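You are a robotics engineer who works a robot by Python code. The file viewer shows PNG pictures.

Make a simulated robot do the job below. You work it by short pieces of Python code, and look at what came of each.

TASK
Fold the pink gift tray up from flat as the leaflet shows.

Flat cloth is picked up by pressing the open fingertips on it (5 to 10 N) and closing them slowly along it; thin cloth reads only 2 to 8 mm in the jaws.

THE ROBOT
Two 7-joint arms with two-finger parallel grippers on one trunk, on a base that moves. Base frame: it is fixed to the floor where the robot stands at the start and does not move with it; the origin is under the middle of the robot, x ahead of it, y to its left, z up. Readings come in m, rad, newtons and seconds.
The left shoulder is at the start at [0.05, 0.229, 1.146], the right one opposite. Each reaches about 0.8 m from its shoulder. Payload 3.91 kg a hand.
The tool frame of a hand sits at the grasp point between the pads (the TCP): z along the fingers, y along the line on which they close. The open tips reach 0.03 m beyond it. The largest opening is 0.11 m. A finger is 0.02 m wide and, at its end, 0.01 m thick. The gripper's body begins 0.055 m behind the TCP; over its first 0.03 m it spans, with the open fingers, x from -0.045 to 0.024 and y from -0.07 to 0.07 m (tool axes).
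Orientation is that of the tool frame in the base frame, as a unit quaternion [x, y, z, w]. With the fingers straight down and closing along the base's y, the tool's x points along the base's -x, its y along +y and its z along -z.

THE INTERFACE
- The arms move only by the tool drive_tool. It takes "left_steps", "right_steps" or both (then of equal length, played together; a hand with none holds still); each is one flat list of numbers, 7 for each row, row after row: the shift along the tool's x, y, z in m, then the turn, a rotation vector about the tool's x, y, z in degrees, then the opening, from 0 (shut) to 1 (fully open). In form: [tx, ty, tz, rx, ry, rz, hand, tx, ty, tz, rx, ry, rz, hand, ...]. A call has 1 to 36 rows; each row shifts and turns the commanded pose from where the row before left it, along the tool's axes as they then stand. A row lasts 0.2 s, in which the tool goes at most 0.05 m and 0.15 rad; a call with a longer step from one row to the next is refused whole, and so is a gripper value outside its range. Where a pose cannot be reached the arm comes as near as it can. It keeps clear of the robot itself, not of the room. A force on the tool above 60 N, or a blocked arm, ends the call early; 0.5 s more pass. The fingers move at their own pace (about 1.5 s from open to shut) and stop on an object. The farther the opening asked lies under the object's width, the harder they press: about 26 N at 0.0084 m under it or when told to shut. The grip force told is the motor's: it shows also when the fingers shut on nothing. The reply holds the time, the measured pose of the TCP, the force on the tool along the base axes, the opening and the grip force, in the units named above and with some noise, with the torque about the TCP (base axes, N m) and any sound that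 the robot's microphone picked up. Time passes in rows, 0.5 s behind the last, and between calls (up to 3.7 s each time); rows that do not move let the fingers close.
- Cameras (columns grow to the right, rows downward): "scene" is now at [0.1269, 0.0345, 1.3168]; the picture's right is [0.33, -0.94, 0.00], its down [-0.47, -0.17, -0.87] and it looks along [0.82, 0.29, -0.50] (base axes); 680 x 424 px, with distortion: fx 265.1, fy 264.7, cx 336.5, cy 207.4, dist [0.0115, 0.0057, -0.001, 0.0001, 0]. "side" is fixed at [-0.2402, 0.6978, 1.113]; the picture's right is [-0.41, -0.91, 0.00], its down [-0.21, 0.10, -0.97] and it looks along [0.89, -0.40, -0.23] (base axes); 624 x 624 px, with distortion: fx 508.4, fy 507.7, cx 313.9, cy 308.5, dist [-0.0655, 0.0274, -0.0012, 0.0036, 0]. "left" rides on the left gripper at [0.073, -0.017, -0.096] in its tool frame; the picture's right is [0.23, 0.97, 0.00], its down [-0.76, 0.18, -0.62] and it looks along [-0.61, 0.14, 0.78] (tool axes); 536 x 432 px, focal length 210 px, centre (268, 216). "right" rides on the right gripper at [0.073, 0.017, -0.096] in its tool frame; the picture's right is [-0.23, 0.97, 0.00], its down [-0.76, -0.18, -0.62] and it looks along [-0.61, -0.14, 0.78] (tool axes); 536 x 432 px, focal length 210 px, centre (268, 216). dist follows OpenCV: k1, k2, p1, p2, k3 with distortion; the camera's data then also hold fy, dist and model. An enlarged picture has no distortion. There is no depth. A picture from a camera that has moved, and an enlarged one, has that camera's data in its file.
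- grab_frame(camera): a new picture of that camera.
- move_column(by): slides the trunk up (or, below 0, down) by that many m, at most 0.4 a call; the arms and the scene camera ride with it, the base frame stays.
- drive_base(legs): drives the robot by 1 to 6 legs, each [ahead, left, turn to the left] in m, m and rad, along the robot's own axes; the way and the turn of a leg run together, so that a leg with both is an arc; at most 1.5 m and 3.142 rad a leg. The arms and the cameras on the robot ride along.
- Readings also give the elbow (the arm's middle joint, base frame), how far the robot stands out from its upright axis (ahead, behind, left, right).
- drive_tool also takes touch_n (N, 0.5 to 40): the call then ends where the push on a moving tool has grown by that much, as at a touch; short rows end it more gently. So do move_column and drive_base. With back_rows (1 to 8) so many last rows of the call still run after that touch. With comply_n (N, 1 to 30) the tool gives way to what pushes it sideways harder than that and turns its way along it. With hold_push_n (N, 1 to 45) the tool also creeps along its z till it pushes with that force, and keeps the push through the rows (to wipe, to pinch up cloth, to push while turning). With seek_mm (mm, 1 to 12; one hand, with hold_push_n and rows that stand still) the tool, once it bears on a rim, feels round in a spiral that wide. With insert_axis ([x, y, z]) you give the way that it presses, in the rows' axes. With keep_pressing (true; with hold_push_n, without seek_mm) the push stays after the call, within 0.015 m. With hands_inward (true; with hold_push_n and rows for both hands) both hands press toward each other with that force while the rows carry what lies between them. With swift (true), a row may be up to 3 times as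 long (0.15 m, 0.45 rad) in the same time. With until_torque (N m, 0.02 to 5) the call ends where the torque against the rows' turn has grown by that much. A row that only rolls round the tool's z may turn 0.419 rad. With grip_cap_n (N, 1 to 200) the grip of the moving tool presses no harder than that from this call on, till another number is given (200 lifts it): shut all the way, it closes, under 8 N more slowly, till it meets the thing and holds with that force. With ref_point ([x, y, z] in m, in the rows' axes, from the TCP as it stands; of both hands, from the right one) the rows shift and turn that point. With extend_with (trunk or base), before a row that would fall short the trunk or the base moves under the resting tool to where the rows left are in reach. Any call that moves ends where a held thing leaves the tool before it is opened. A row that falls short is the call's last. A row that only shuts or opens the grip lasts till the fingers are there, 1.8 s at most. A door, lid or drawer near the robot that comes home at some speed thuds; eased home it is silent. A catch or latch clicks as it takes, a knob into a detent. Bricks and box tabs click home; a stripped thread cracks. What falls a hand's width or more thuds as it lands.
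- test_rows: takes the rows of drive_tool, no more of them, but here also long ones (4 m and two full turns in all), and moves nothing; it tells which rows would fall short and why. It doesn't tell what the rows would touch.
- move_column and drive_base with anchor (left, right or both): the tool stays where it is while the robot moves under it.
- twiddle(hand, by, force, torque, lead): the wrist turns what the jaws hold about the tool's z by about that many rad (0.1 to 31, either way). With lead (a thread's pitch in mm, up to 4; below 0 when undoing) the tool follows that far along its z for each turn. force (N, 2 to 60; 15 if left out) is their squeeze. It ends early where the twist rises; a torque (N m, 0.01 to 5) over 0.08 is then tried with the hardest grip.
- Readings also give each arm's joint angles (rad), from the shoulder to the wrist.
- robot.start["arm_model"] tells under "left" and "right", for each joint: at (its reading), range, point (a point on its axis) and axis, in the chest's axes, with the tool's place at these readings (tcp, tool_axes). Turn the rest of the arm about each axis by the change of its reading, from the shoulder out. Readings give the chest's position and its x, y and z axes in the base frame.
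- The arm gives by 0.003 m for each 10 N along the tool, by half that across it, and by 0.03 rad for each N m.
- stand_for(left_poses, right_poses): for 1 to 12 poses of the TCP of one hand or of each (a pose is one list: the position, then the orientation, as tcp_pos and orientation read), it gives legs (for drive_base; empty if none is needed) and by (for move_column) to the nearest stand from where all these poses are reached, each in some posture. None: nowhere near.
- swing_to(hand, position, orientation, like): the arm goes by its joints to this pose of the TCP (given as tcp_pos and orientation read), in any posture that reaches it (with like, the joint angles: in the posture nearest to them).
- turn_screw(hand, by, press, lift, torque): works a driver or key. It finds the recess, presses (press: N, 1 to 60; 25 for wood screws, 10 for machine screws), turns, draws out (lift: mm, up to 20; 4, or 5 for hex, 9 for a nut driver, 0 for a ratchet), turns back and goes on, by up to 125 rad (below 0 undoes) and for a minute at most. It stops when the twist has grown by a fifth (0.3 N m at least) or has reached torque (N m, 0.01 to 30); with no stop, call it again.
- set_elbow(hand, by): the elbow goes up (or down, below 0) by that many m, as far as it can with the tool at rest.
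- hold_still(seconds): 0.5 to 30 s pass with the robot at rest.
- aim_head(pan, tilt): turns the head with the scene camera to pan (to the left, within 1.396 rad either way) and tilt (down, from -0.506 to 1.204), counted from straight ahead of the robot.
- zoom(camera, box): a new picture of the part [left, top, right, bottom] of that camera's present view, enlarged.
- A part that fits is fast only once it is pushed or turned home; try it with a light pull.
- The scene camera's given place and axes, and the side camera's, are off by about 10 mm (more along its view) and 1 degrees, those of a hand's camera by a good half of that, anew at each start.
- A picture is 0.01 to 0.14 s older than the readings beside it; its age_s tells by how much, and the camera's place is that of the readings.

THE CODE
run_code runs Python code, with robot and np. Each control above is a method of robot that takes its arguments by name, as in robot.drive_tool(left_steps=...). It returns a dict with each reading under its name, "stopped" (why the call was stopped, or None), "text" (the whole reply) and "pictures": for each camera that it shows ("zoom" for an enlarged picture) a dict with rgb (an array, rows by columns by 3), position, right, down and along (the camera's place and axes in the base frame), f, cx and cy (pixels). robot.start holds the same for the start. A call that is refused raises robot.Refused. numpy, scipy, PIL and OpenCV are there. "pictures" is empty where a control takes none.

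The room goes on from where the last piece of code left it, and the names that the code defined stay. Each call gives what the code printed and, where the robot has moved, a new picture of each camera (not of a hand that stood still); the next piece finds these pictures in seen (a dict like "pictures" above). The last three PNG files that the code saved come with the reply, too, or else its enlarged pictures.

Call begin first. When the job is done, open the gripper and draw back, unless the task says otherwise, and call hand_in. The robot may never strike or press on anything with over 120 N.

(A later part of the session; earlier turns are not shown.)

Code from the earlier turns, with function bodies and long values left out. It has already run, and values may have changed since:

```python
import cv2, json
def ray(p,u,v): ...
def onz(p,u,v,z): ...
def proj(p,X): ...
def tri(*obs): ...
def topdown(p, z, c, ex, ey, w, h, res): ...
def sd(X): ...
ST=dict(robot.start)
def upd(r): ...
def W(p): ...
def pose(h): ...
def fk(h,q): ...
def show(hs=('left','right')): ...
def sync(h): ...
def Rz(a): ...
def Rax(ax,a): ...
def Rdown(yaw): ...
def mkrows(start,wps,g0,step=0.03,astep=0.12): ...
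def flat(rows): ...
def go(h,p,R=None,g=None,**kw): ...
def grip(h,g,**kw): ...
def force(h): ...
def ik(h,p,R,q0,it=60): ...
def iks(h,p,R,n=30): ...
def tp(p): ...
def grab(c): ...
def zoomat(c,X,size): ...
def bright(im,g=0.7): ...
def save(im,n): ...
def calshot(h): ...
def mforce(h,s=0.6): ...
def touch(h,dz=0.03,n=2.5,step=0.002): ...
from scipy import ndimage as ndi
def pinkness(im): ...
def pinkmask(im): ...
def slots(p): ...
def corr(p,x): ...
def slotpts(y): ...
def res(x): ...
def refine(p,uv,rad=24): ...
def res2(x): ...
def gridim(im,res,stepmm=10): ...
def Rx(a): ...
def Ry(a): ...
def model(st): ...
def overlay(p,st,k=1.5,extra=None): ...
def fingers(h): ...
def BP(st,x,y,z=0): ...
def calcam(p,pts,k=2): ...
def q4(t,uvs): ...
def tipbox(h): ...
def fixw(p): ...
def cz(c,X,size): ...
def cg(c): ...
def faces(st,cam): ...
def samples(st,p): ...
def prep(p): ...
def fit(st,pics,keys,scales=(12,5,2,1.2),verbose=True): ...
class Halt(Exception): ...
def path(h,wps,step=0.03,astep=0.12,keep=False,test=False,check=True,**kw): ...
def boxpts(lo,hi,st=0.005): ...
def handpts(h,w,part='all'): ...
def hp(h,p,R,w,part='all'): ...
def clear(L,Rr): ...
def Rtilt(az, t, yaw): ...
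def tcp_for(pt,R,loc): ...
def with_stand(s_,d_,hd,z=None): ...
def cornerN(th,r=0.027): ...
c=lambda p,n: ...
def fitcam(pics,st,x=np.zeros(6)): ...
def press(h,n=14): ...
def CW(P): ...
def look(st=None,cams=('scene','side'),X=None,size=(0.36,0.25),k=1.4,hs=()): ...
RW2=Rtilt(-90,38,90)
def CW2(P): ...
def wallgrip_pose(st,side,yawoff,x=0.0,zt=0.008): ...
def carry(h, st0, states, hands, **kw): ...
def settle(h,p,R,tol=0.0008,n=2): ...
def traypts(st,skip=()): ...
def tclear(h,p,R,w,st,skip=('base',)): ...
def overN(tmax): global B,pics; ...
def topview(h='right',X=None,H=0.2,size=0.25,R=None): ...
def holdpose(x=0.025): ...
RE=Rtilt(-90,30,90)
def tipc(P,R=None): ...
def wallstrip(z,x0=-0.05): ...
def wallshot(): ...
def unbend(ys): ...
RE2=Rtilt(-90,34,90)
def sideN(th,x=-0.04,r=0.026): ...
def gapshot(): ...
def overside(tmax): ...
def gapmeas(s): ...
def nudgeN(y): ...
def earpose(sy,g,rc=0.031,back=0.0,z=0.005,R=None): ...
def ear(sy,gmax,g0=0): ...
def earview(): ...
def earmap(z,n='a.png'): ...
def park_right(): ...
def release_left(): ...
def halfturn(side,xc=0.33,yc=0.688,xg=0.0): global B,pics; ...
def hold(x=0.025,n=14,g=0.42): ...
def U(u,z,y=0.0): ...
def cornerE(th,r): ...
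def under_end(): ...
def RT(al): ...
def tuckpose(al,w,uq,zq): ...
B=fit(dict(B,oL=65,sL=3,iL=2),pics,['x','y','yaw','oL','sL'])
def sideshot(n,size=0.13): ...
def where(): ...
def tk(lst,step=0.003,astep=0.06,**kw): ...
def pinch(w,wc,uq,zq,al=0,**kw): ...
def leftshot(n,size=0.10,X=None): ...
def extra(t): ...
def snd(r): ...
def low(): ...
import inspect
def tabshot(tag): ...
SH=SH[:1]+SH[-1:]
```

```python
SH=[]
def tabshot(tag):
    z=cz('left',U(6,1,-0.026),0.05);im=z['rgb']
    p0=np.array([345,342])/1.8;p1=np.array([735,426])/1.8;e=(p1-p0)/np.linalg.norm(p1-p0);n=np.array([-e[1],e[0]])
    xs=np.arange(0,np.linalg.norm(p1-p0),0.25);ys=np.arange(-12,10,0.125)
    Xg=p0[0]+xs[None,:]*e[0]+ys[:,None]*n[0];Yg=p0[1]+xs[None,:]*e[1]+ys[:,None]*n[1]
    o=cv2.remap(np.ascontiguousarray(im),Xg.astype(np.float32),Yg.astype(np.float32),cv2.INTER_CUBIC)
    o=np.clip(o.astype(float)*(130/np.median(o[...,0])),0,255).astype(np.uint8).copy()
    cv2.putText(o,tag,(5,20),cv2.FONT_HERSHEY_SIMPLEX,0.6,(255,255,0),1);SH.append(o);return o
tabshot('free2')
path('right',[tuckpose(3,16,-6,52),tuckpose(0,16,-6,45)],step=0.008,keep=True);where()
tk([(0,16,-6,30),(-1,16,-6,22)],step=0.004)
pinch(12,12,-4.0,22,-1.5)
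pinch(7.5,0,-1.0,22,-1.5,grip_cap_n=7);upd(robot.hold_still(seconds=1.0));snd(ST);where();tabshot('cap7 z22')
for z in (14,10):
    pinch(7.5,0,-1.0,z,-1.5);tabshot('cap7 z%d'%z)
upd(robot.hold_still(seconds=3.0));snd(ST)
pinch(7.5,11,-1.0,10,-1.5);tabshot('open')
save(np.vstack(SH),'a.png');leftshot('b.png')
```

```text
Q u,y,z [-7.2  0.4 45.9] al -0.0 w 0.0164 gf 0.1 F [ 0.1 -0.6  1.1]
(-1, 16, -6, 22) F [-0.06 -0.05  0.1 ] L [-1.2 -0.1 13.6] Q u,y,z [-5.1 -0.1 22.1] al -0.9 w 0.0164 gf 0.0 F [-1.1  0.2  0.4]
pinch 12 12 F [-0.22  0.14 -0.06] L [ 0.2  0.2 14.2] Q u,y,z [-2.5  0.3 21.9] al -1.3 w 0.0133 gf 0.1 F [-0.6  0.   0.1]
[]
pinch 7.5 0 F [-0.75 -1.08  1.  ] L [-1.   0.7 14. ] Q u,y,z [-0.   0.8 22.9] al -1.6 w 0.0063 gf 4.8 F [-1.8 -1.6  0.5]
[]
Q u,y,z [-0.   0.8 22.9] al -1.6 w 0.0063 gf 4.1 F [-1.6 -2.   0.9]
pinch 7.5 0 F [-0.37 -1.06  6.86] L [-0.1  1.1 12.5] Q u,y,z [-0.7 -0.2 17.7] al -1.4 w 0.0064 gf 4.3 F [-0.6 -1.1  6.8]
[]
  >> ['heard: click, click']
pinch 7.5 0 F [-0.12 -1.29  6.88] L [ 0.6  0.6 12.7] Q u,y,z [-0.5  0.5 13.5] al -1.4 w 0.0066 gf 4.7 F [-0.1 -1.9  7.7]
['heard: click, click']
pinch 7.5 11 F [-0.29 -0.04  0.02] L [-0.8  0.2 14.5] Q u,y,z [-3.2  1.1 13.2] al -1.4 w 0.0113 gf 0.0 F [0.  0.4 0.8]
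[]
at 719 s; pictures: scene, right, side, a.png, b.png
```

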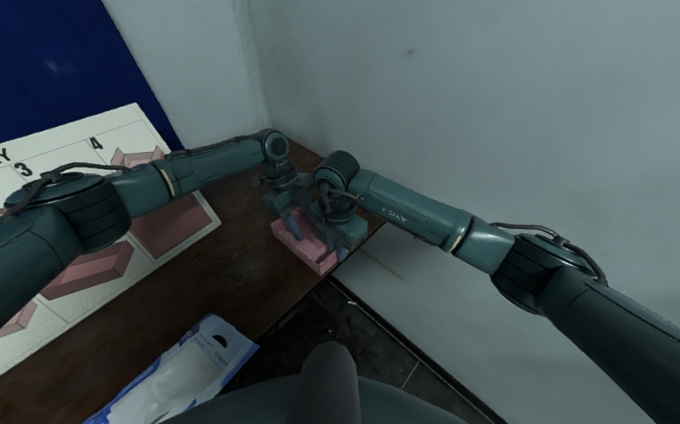

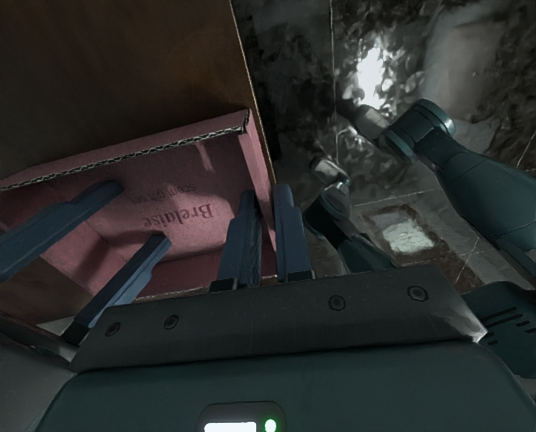

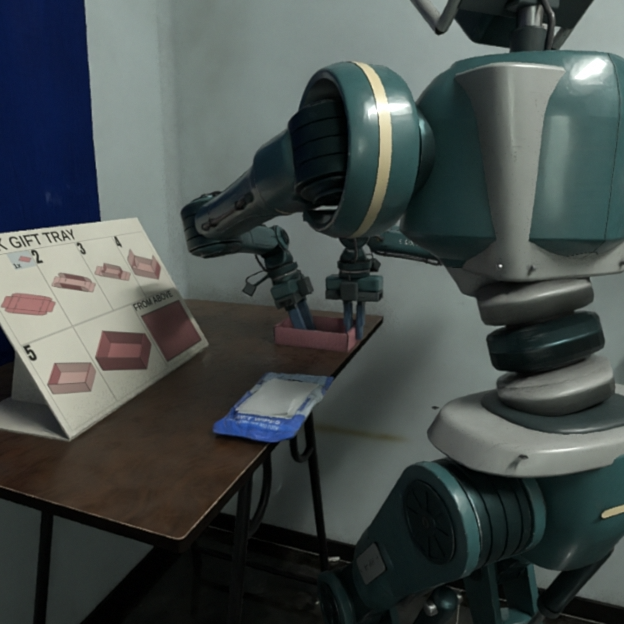

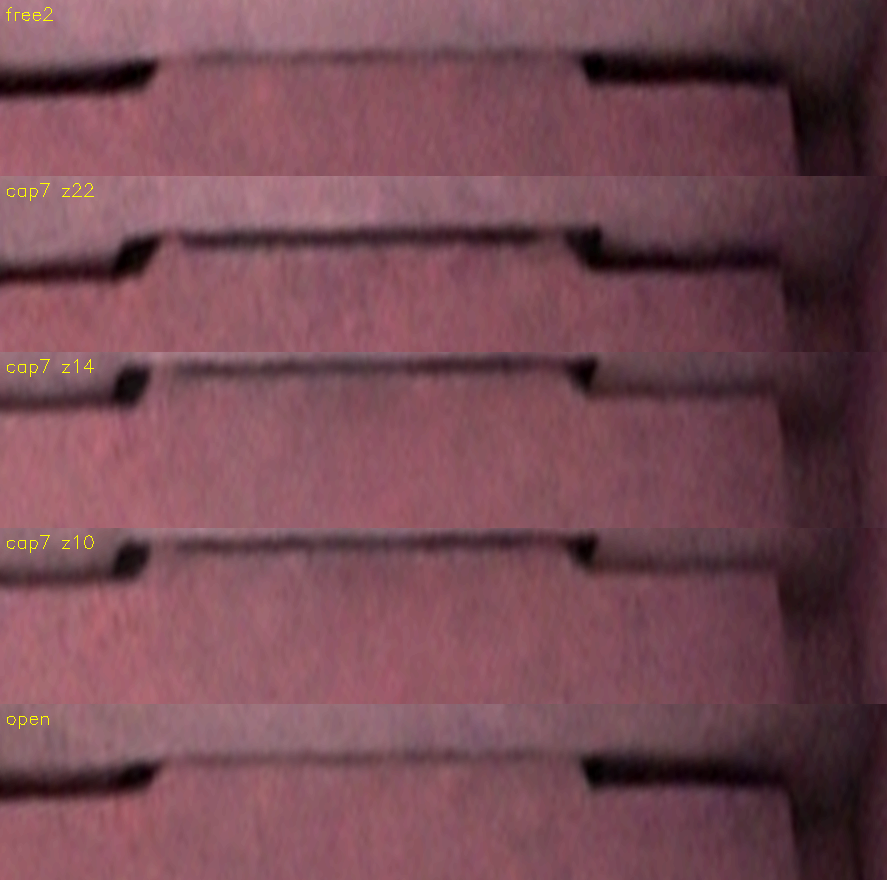

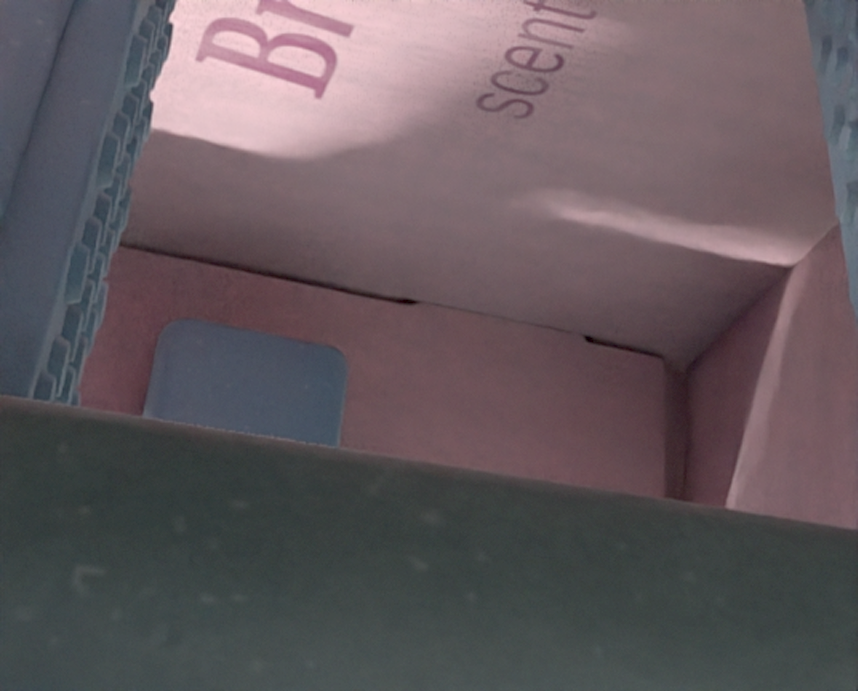

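```python
pinch(16,16,-6,13,-1)
path('right',[tuckpose(0,16,-6,30),tuckpose(0,16,-6,52),tuckpose(0,16,-6,65)],step=0.008,keep=True)
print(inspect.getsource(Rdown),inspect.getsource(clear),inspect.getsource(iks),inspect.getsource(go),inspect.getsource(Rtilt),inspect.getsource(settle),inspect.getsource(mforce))
print(RW2,RE,RE2)
RP=Rdown(B['yaw'])
print(RP)
def rimpose(z,u=2.5,y=0,R=None):
    R=RP if R is None else R
    return tcp_for(U(u,z,y),R,[0,0,0.03]),R
path('right',[(*rimpose(65),0.45),(*rimpose(36),0.45)],keep=True,test=True)
```

```text
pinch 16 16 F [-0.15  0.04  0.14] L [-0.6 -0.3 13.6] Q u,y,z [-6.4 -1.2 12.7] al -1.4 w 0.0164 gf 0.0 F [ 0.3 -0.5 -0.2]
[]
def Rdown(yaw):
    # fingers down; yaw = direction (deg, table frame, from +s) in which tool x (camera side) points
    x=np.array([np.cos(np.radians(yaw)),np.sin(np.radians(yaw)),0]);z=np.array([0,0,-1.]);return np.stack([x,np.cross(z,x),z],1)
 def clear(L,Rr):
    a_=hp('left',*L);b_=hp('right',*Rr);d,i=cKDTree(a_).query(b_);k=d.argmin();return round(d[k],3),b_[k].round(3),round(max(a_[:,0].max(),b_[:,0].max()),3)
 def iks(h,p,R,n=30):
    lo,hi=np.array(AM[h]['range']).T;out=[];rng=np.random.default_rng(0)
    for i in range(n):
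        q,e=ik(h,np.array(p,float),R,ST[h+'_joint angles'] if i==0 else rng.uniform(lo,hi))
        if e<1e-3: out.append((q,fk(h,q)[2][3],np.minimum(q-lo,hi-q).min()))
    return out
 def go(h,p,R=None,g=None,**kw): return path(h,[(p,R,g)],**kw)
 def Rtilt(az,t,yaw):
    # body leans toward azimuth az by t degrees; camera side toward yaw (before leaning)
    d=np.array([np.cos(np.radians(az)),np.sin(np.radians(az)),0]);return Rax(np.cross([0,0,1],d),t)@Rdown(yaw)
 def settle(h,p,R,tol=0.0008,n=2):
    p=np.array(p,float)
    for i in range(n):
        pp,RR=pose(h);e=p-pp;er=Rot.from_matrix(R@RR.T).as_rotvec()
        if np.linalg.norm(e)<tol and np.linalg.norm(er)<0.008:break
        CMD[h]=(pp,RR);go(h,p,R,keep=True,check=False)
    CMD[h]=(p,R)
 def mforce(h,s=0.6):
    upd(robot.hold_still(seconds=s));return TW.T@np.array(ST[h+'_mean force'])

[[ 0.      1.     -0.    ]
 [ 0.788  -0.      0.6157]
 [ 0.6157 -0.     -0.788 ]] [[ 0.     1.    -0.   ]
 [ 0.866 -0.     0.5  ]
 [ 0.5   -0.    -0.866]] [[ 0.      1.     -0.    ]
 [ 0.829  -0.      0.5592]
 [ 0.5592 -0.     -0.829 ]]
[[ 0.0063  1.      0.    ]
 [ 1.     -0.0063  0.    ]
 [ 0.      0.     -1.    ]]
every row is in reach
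at 723 s; pictures: scene, right, side
```

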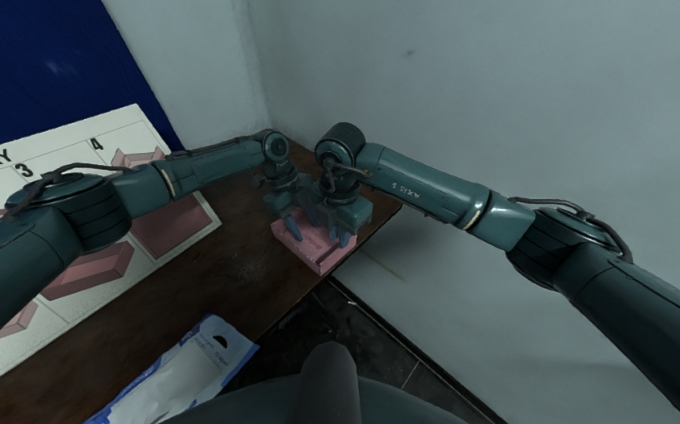

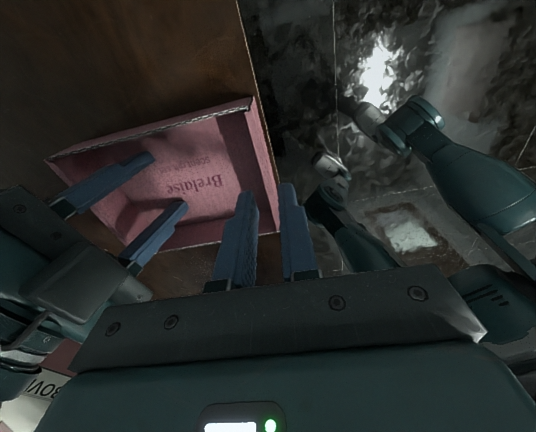

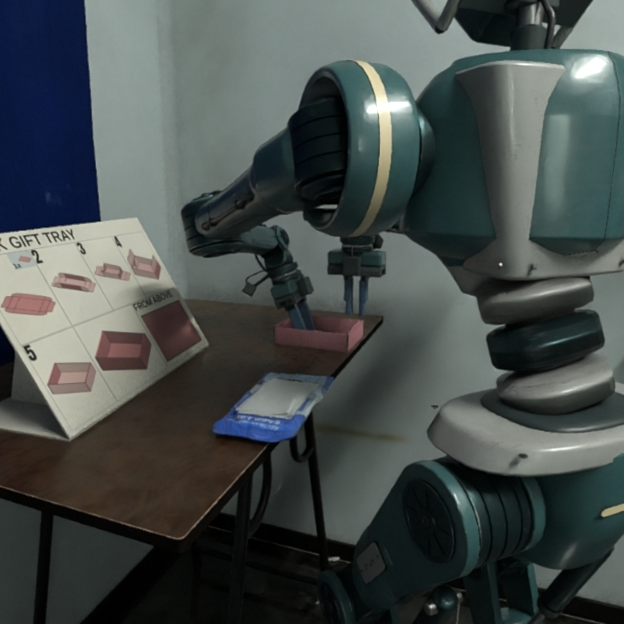

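```python
for yaw in (-90,-80,-70):
    RP=Rdown(yaw)
    print(yaw,[clear(pose('left'),rimpose(z,R=Rdown(yy)))[0] for z,yy in ((65,0),(65,-20),(65,-45),(65,yaw),(36,yaw))])
    path('right',[(*rimpose(65),0.05),(*rimpose(36),0.05)],keep=True,test=True)
print(ST["right joints allow a turn about the tool's z of"])
```

```text
Traceback (most recent call last):
  File "code91", line 3, in <module>
    print(yaw,[clear(pose('left'),rimpose(z,R=Rdown(yy)))[0] for z,yy in ((65,0),(65,-20),(65,-45),(65,yaw),(36,yaw))])
               ~~~~~^^^^^^^^^^^^^^^^^^^^^^^^^^^^^^^^^^^^^
  File "code27", line 16, in clear
    a_=hp('left',*L);b_=hp('right',*Rr);d,i=cKDTree(a_).query(b_);k=d.argmin();return round(d[k],3),b_[k].round(3),round(max(a_[:,0].max(),b_[:,0].max()),3)
TypeError: hp() missing 1 required positional argument: 'w'
at 723 s; pictures: none, as the robot has not moved
```

```python
for yaw in (-90,-80,-70):
    RP=Rdown(yaw)
    print(yaw,[clear((*pose('left'),0.046),(*rimpose(z,R=Rdown(yy)),0.016))[0] for z,yy in ((65,0),(65,-20),(65,-45),(65,yaw),(36,yaw))])
    path('right',[(*rimpose(65),0.05),(*rimpose(36),0.05)],keep=True,test=True)
print(ST["right joints allow a turn about the tool's z of"])
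```

```text
-90 [np.float64(0.038), np.float64(0.036), np.float64(0.045), np.float64(0.061), np.float64(0.05)]
right hand would fall short: row 13, 14 (row 13: joint 6, 7 at its end (1 is at the shoulder); short by 0.001 m and 0.105 rad; another posture of the arm reaches the last pose; with extend_with the robot looks for a place from which the rows are in reach)
-80 [np.float64(0.038), np.float64(0.036), np.float64(0.045), np.float64(0.061), np.float64(0.05)]
right hand would fall short: row 12 (row 12: joint 6, 7 at its end (1 is at the shoulder); short by 0.001 m and 0.087 rad; another posture of the arm reaches the last pose; with extend_with the robot looks for a place from which the rows are in reach)
-70 [np.float64(0.038), np.float64(0.036), np.float64(0.045), np.float64(0.058), np.float64(0.047)]
every row is in reach
[1.222, -4.887]
at 723 s; pictures: scene, side
```

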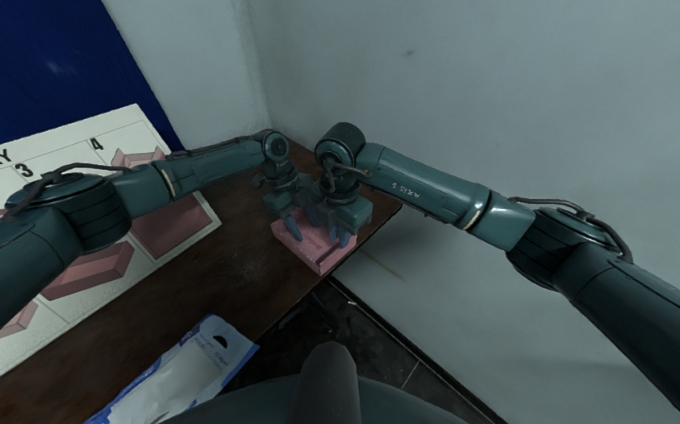

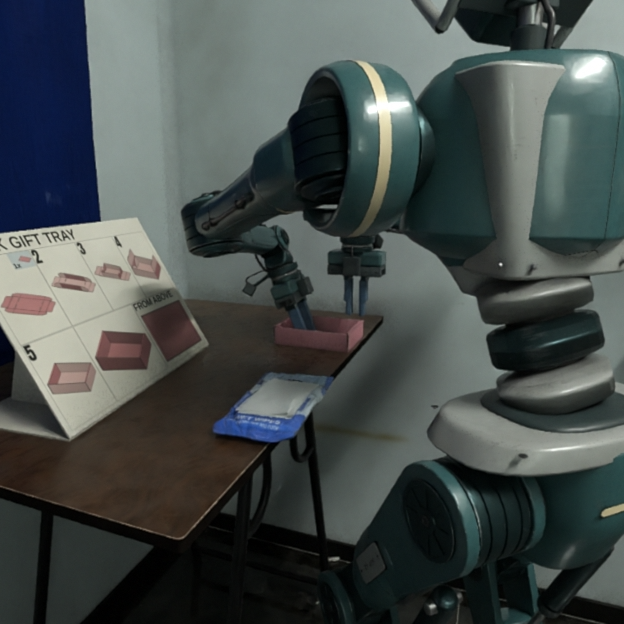

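```python
RP=Rdown(-62)
path('right',[(*rimpose(65,3),0.03),(*rimpose(46,3),0.03,4)],keep=True,step=0.008)
settle('right',*rimpose(46,3))
def rimwhere():
    p,R=pose('right');d=Rz(B['yaw']).T@(p+R@[0,0,0.03]-U(0,0))*1000;return d.round(1)
print(rimwhere(),ST['right_grip_width'],force('right'))
sideshot('a.png')
z=cz('right',U(3,38),0.09);save(bright(cv2.resize(z['rgb'],None,fx=1.6,fy=1.6,interpolation=cv2.INTER_CUBIC),0.6),'b.png')
```

```text
[ 2.2 -0.7 45.9] 0.0035 [-0.1392  0.1436 -0.1   ]
at 727 s; pictures: scene, right, side, a.png, b.png
```

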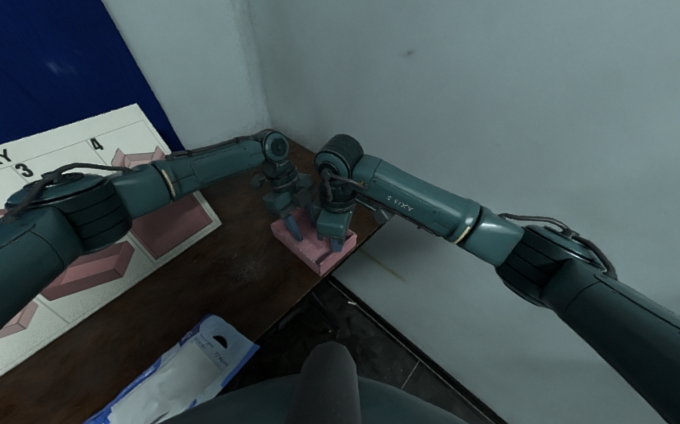

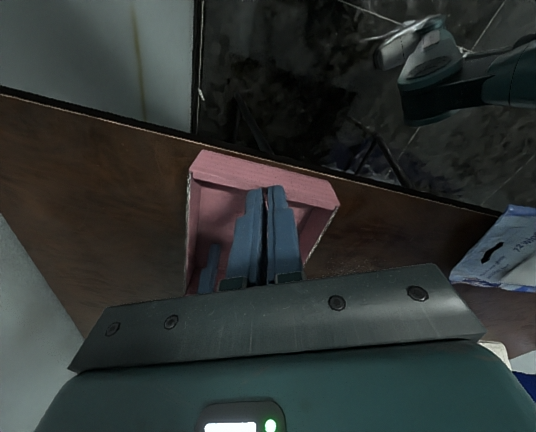

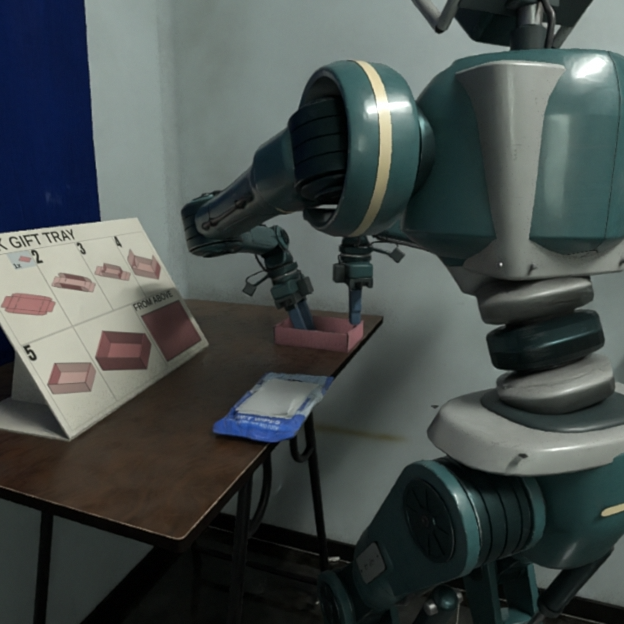

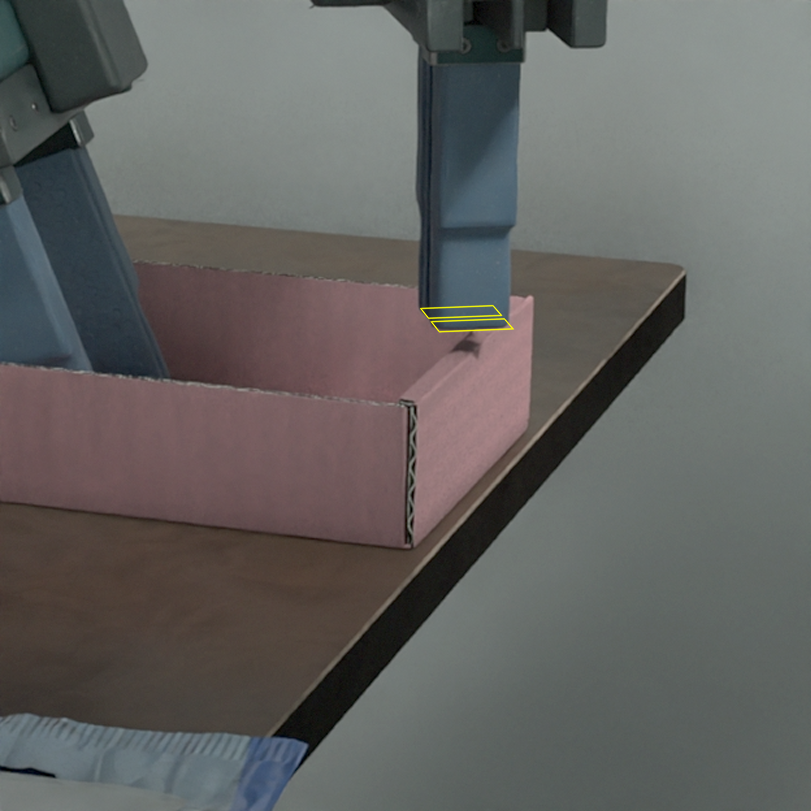

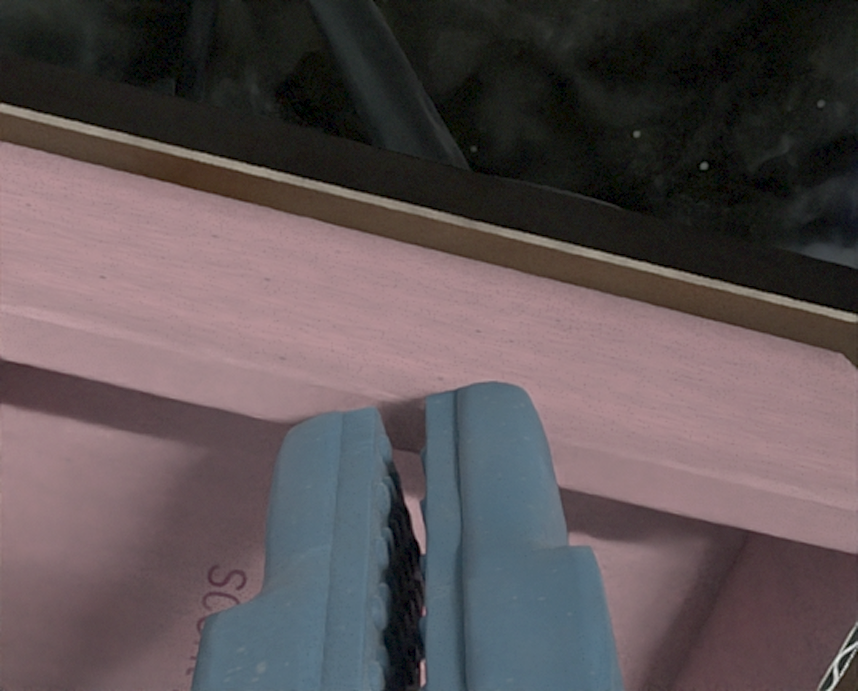

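```python
SH=[];tabshot('free')
def rim(z,u=3,tag=None,R=None,dw=0.6):
    go('right',*rimpose(z,u,R=R),keep=True,step=0.001)
    f=mforce('right',dw);snd(ST);print(z,u,'F',f.round(1),'at',rimwhere(),'L',force('left').round(1))
    if tag: tabshot('%s z%g F%.1f'%(tag,z,f[2]))
    return f
for z in (41,39.5,38,36.5,35,33.5,32):
    f=rim(z)
    if f[2]>1.5: tabshot('z%g F%.1f'%(z,f[2]))
    if f[2]>7 or np.hypot(f[0],f[1])>3: break
save(np.vstack(SH),'a.png');sideshot('b.png')
```

```text
41 3 F [-0.3  0.1 -0. ] at [ 3.5 -1.2 41.6] L [-1.1  0.4 12.9]
39.5 3 F [0.  0.1 0.5] at [ 2.5 -1.2 39.3] L [-0.3  0.8 14.8]
38 3 F [-0.7 -0.3  2.7] at [ 2.9 -1.3 39. ] L [ 0.1  0.9 14.8]
  >> ['heard: click, click']
36.5 3 F [-0.4 -0.1  4.5] at [ 3.6 -0.1 39.6] L [ 0.3  0.8 14.1]
35 3 F [-0.2  0.5  6.4] at [ 3.3  0.  39.6] L [ 0.8  0.2 13. ]
33.5 3 F [-0.2  0.3 10.6] at [ 3.4 -0.1 39.5] L [ 1.   1.1 13.9]
at 735 s; pictures: scene, right, side, a.png, b.png
```

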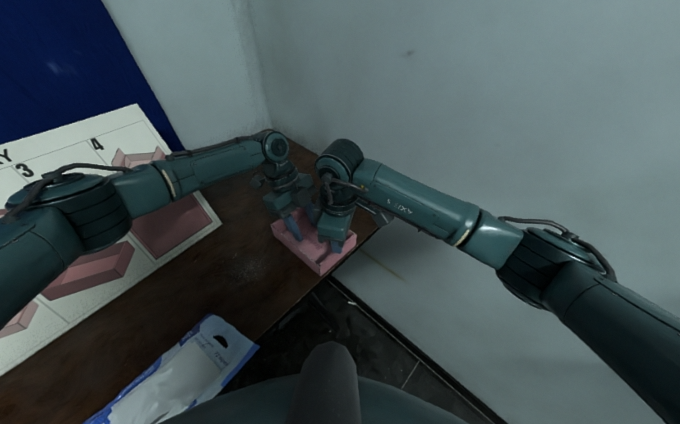

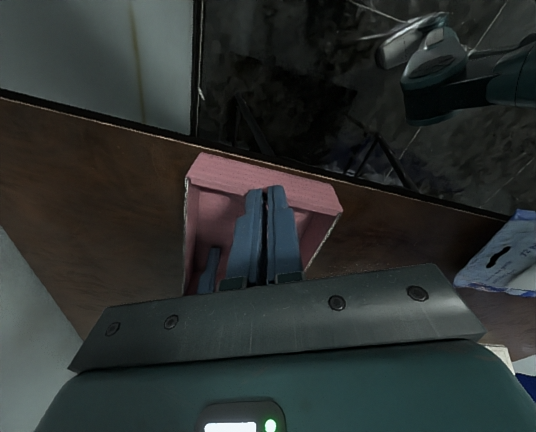

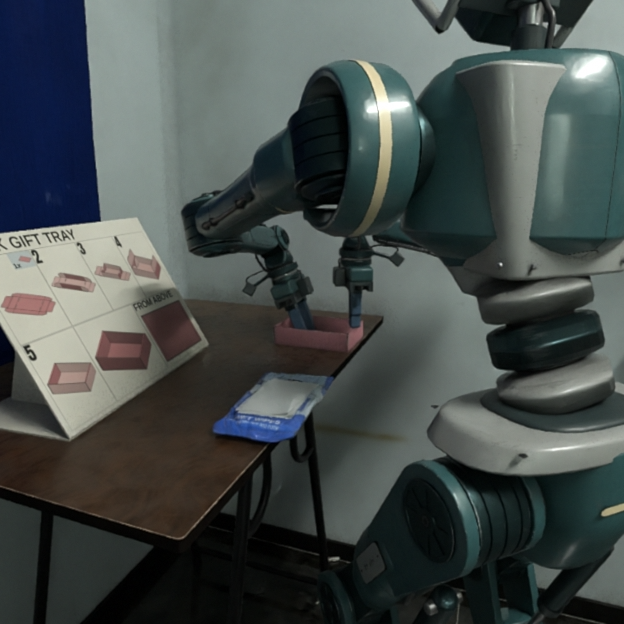

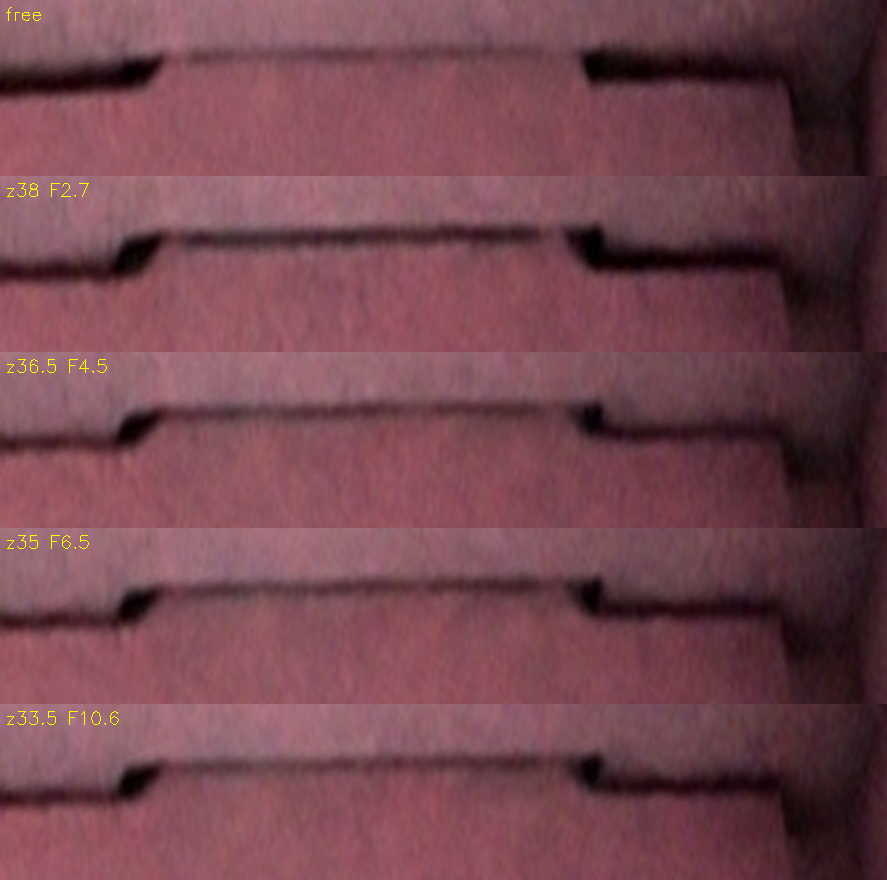

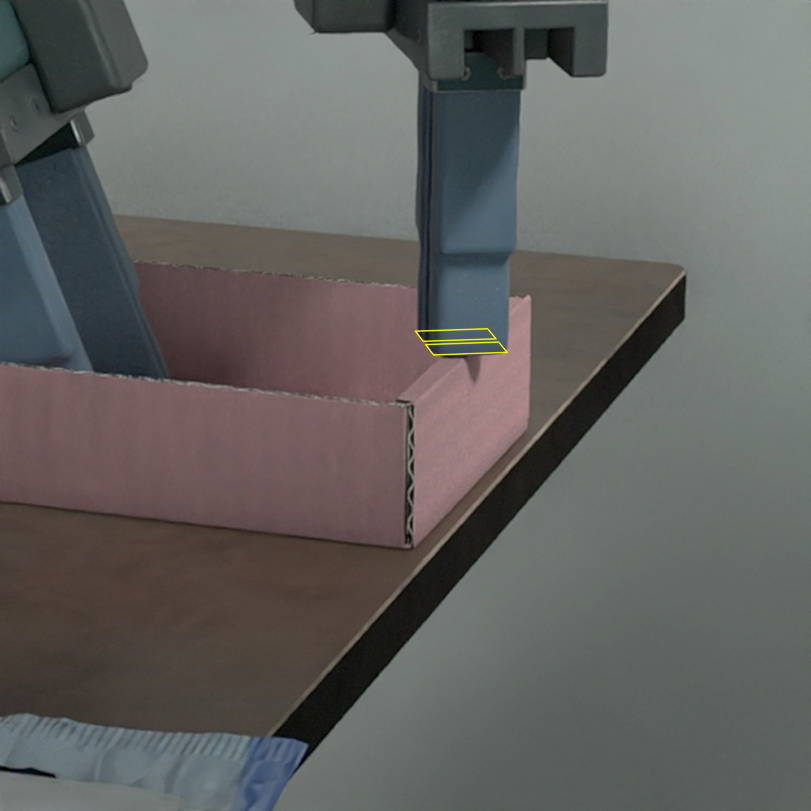

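```python
SH=SH[:1]+SH[-1:]
upd(robot.hold_still(seconds=15));snd(ST)
for z in (36,38,39.5,42): rim(z)
tabshot('released')
upd(robot.hold_still(seconds=5));snd(ST);tabshot('released+5s')
for z in (39.5,38.5,37.5,36.5,35):
    f=rim(z,dw=1.5)
    if z in(38.5,35): tabshot('z%g F%.1f'%(z,f[2]))
save(np.vstack(SH),'a.png')
```

```text
36 3 F [0.4 0.1 5.1] at [ 3.   0.  39.6] L [-0.1  0.9 13.9]
38 3 F [ 0.  -0.1  1.8] at [ 2.1 -0.7 38.6] L [ 0.2 -0.4 14. ]
39.5 3 F [0.2 0.1 0.3] at [ 1.9  1.6 39.7] L [-0.5  0.5 14.9]
42 3 F [ 0.3  0.4 -0. ] at [ 2.3 -0.1 41.8] L [-0.2 -0.9 13.6]
39.5 3 F [ 0.  -0.2 -0. ] at [ 1.5  0.1 39.3] L [-0.3  1.  14.2]
38.5 3 F [1.  0.9 2.6] at [ 1.5  0.2 39. ] L [-0.1 -0.4 13.9]
  >> ['heard: click, click']
37.5 3 F [-0.2 -0.   3. ] at [ 1.6  0.2 38.8] L [-0.6  1.4 14.2]
36.5 3 F [-0.2  0.1  5. ] at [ 2.3  1.1 38.2] L [-0.6  0.1 14.1]
35 3 F [-1.4 -0.4  8.9] at [ 2.6  1.  38.1] L [ 0.5  1.3 13.4]
at 770 s; pictures: scene, side, a.png
```

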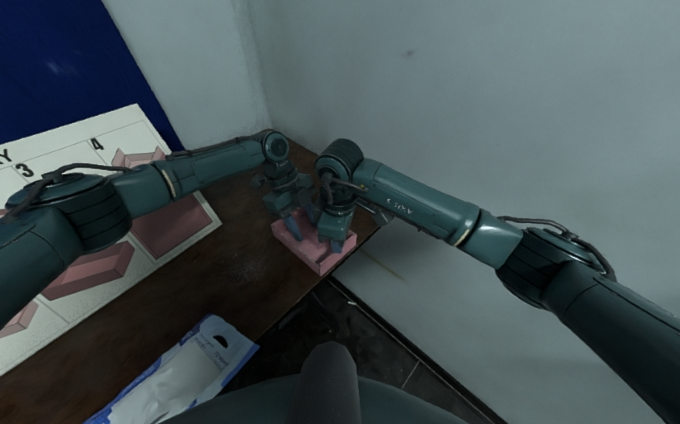

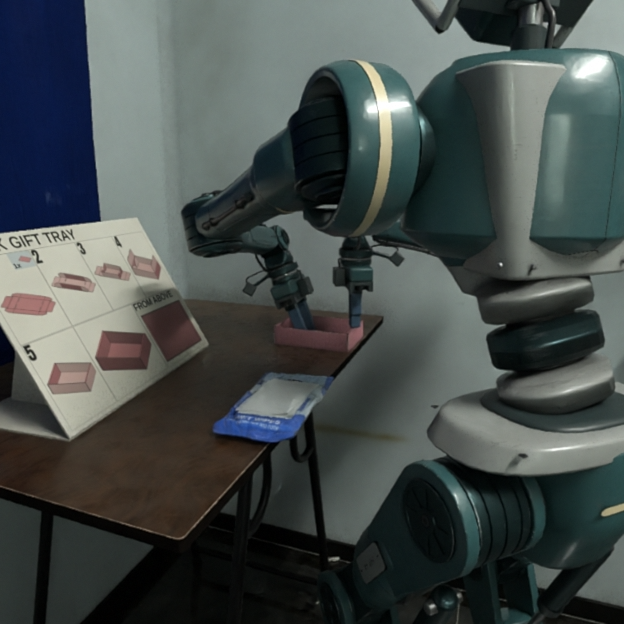

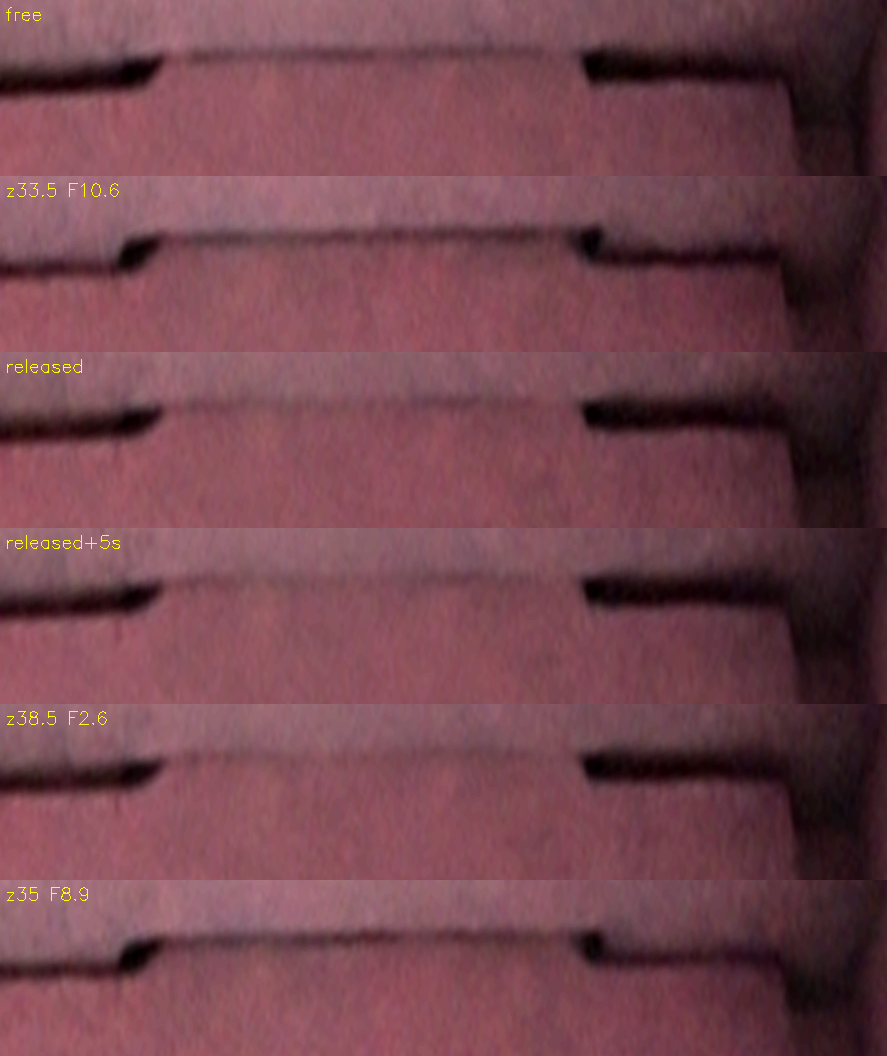

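```python
SH=[SH[3],SH[-1]]
for z in (38,42): rim(z)
RP7=Rtilt(B['yaw'],7,-62)
print(clear((*pose('left'),0.046),(*rimpose(33,R=RP7),0.004)))
path('right',[rimpose(43,3,R=RP7)],keep=True,step=0.003,astep=0.04);print(rimwhere())
for z in (40.5,39,37.5,36,34.5,33,31.5):
    f=rim(z,3,R=RP7)
    if z in(37.5,34.5,31.5): tabshot('z%g F%.1f'%(z,f[2]))
    if f[2]>14 or np.hypot(f[0],f[1])>3.5: tabshot('z%g F%.1f'%(z,f[2]));break
save(np.vstack(SH),'a.png');sideshot('b.png')
```

```text
38 3 F [-0.4  0.2  2.8] at [ 2.3  1.1 38.2] L [ 0.1 -0.2 13.6]
42 3 F [ 0.2 -0.   0.1] at [ 2.4 -0.9 43. ] L [ 0.5  0.3 14.7]
(np.float64(0.032), array([0.331, 0.673, 0.897]), np.float64(0.405))
[ 2.1  0.6 43.2]
40.5 3 F [ 0.3 -0.3  0.3] at [ 1.4 -1.3 39.3] L [-0.8  1.3 14.8]
39 3 F [-0.7  0.4  1. ] at [ 2.1  0.4 39.1] L [ 0.1  0.2 14.3]
37.5 3 F [-1.3  0.   3. ] at [ 2.4  0.4 39. ] L [-0.5 -0.2 14. ]
36 3 F [0.7 0.9 5.1] at [ 2.9  0.4 38.8] L [ 0.4  0.3 13.4]
34.5 3 F [0.5 0.6 7.2] at [ 3.7 -0.4 38.8] L [ 0.4  0.4 13.7]
33 3 F [ 0.3 -0.7 10.9] at [ 3.8 -0.4 38.6] L [ 0.3  0.4 13.3]
31.5 3 F [ 0.7 -1.5 14.9] at [ 3.8 -0.4 38.4] L [ 0.   2.3 14.1]
at 783 s; pictures: scene, right, side, a.png, b.png
```

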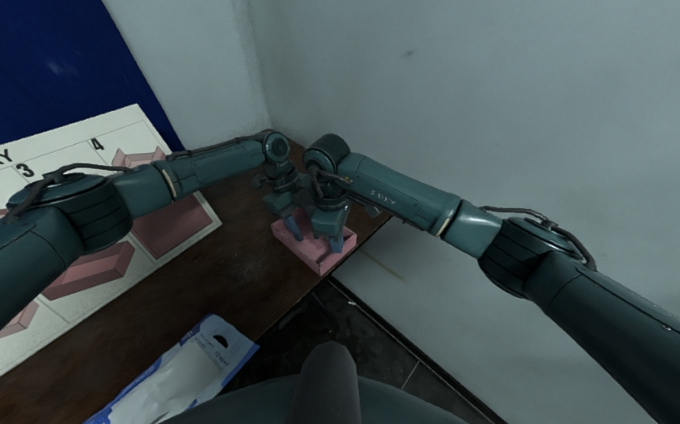

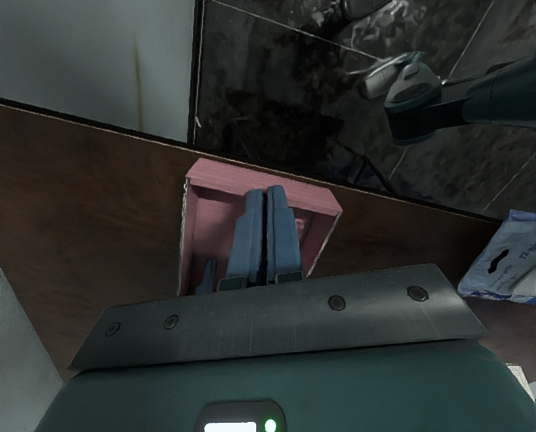

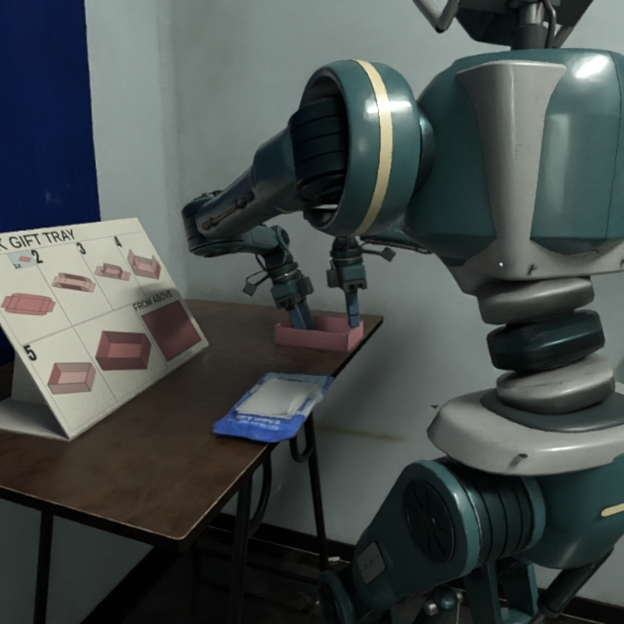

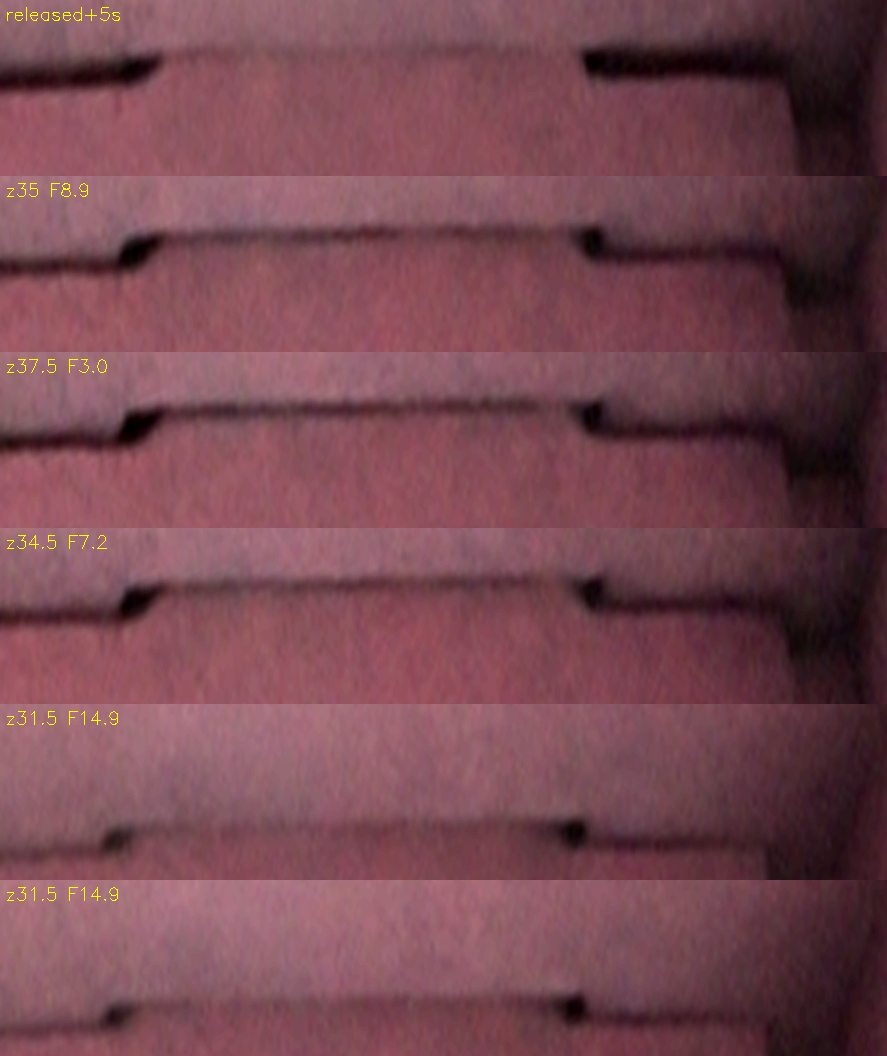

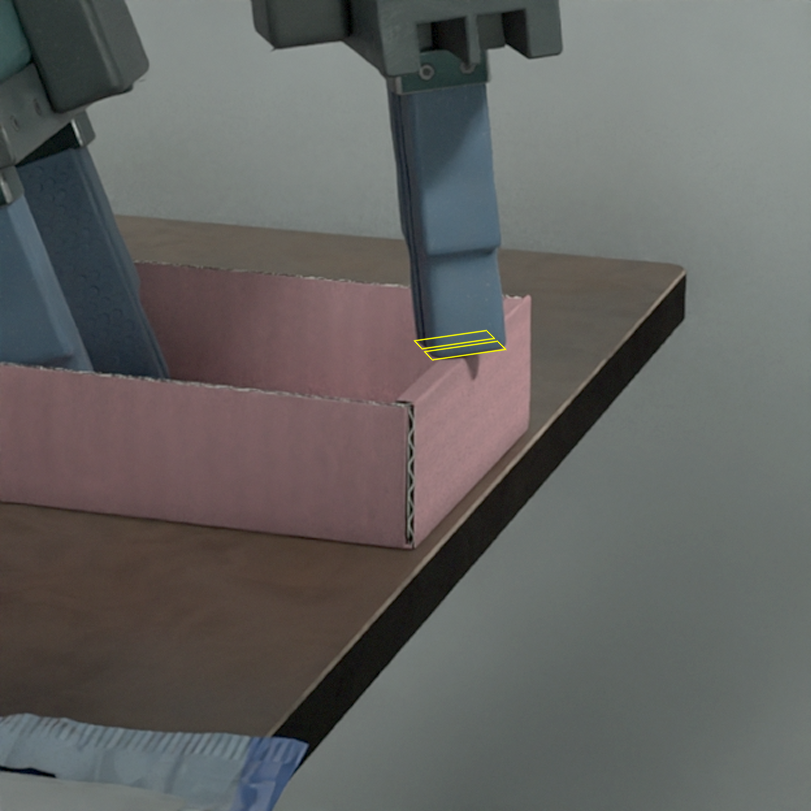

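```python
def tabshot(tag):
    z=cz('left',U(6,1,-0.026),0.05);im=z['rgb']
    p0=np.array([345,342])/1.8;p1=np.array([735,426])/1.8;e=(p1-p0)/np.linalg.norm(p1-p0);n=np.array([-e[1],e[0]])
    xs=np.arange(0,np.linalg.norm(p1-p0),0.25);ys=np.arange(-40,40,0.125)
    Xg=p0[0]+xs[None,:]*e[0]+ys[:,None]*n[0];Yg=p0[1]+xs[None,:]*e[1]+ys[:,None]*n[1]
    o=cv2.remap(np.ascontiguousarray(im),Xg.astype(np.float32),Yg.astype(np.float32),cv2.INTER_CUBIC)
    pr=ndi.gaussian_filter1d(o[:,:70,0].astype(float).mean(1),3);k=int(np.clip(np.argmin(pr-ndi.uniform_filter1d(pr,80)),90,len(ys)-60))
    o=o[k-90:k+60]
    o=np.clip(o.astype(float)*(130/np.median(o[...,0])),0,255).astype(np.uint8).copy()
    cv2.putText(o,tag,(5,20),cv2.FONT_HERSHEY_SIMPLEX,0.6,(255,255,0),1);SH.append(o);return o
SH=[]
upd(robot.hold_still(seconds=8));snd(ST);tabshot('pressed')
for z in (34.5,37.5,39.5,43): rim(z,R=RP7)
tabshot('released')
upd(robot.hold_still(seconds=15));snd(ST);tabshot('released+15s')
for z in (39.5,38.5,37.5,36.5,35):
    f=rim(z,dw=1.5,R=RP7)
    if z in(37.5,35): tabshot('z%g F%.1f'%(z,f[2]))
save(np.vstack(SH),'a.png')
```

```text
34.5 3 F [0.7 0.4 6.6] at [ 3.4 -0.4 38.6] L [ 0.1 -0.  13.2]
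37.5 3 F [0.7 0.2 1.2] at [ 2.6  0.2 38.2] L [-0.4 -0.1 13.9]
39.5 3 F [-0.   0.3  0.4] at [ 1.9  0.9 40. ] L [-0.2 -0.7 13.7]
43 3 F [ 0.  -0.2  0. ] at [ 2.9 -0.  43.2] L [ 0.1  0.9 13.3]
39.5 3 F [-0.1 -0.1  0.1] at [ 2.7  0.4 39.6] L [-0.4 -0.4 14.2]
38.5 3 F [0.3 0.  0. ] at [ 2.6 -0.3 40. ] L [-0.1  0.5 13.4]
37.5 3 F [-0.  -0.1  2.6] at [ 2.9 -0.5 39.6] L [ 0.1  0.4 13.3]
36.5 3 F [-0.3 -0.   5. ] at [ 3.1 -0.5 39.2] L [ 0.6  0.7 13.5]
35 3 F [0.9 0.1 7.2] at [ 3.2 -0.5 39.2] L [ 0.4  1.  13.5]
at 822 s; pictures: scene, side, a.png
```

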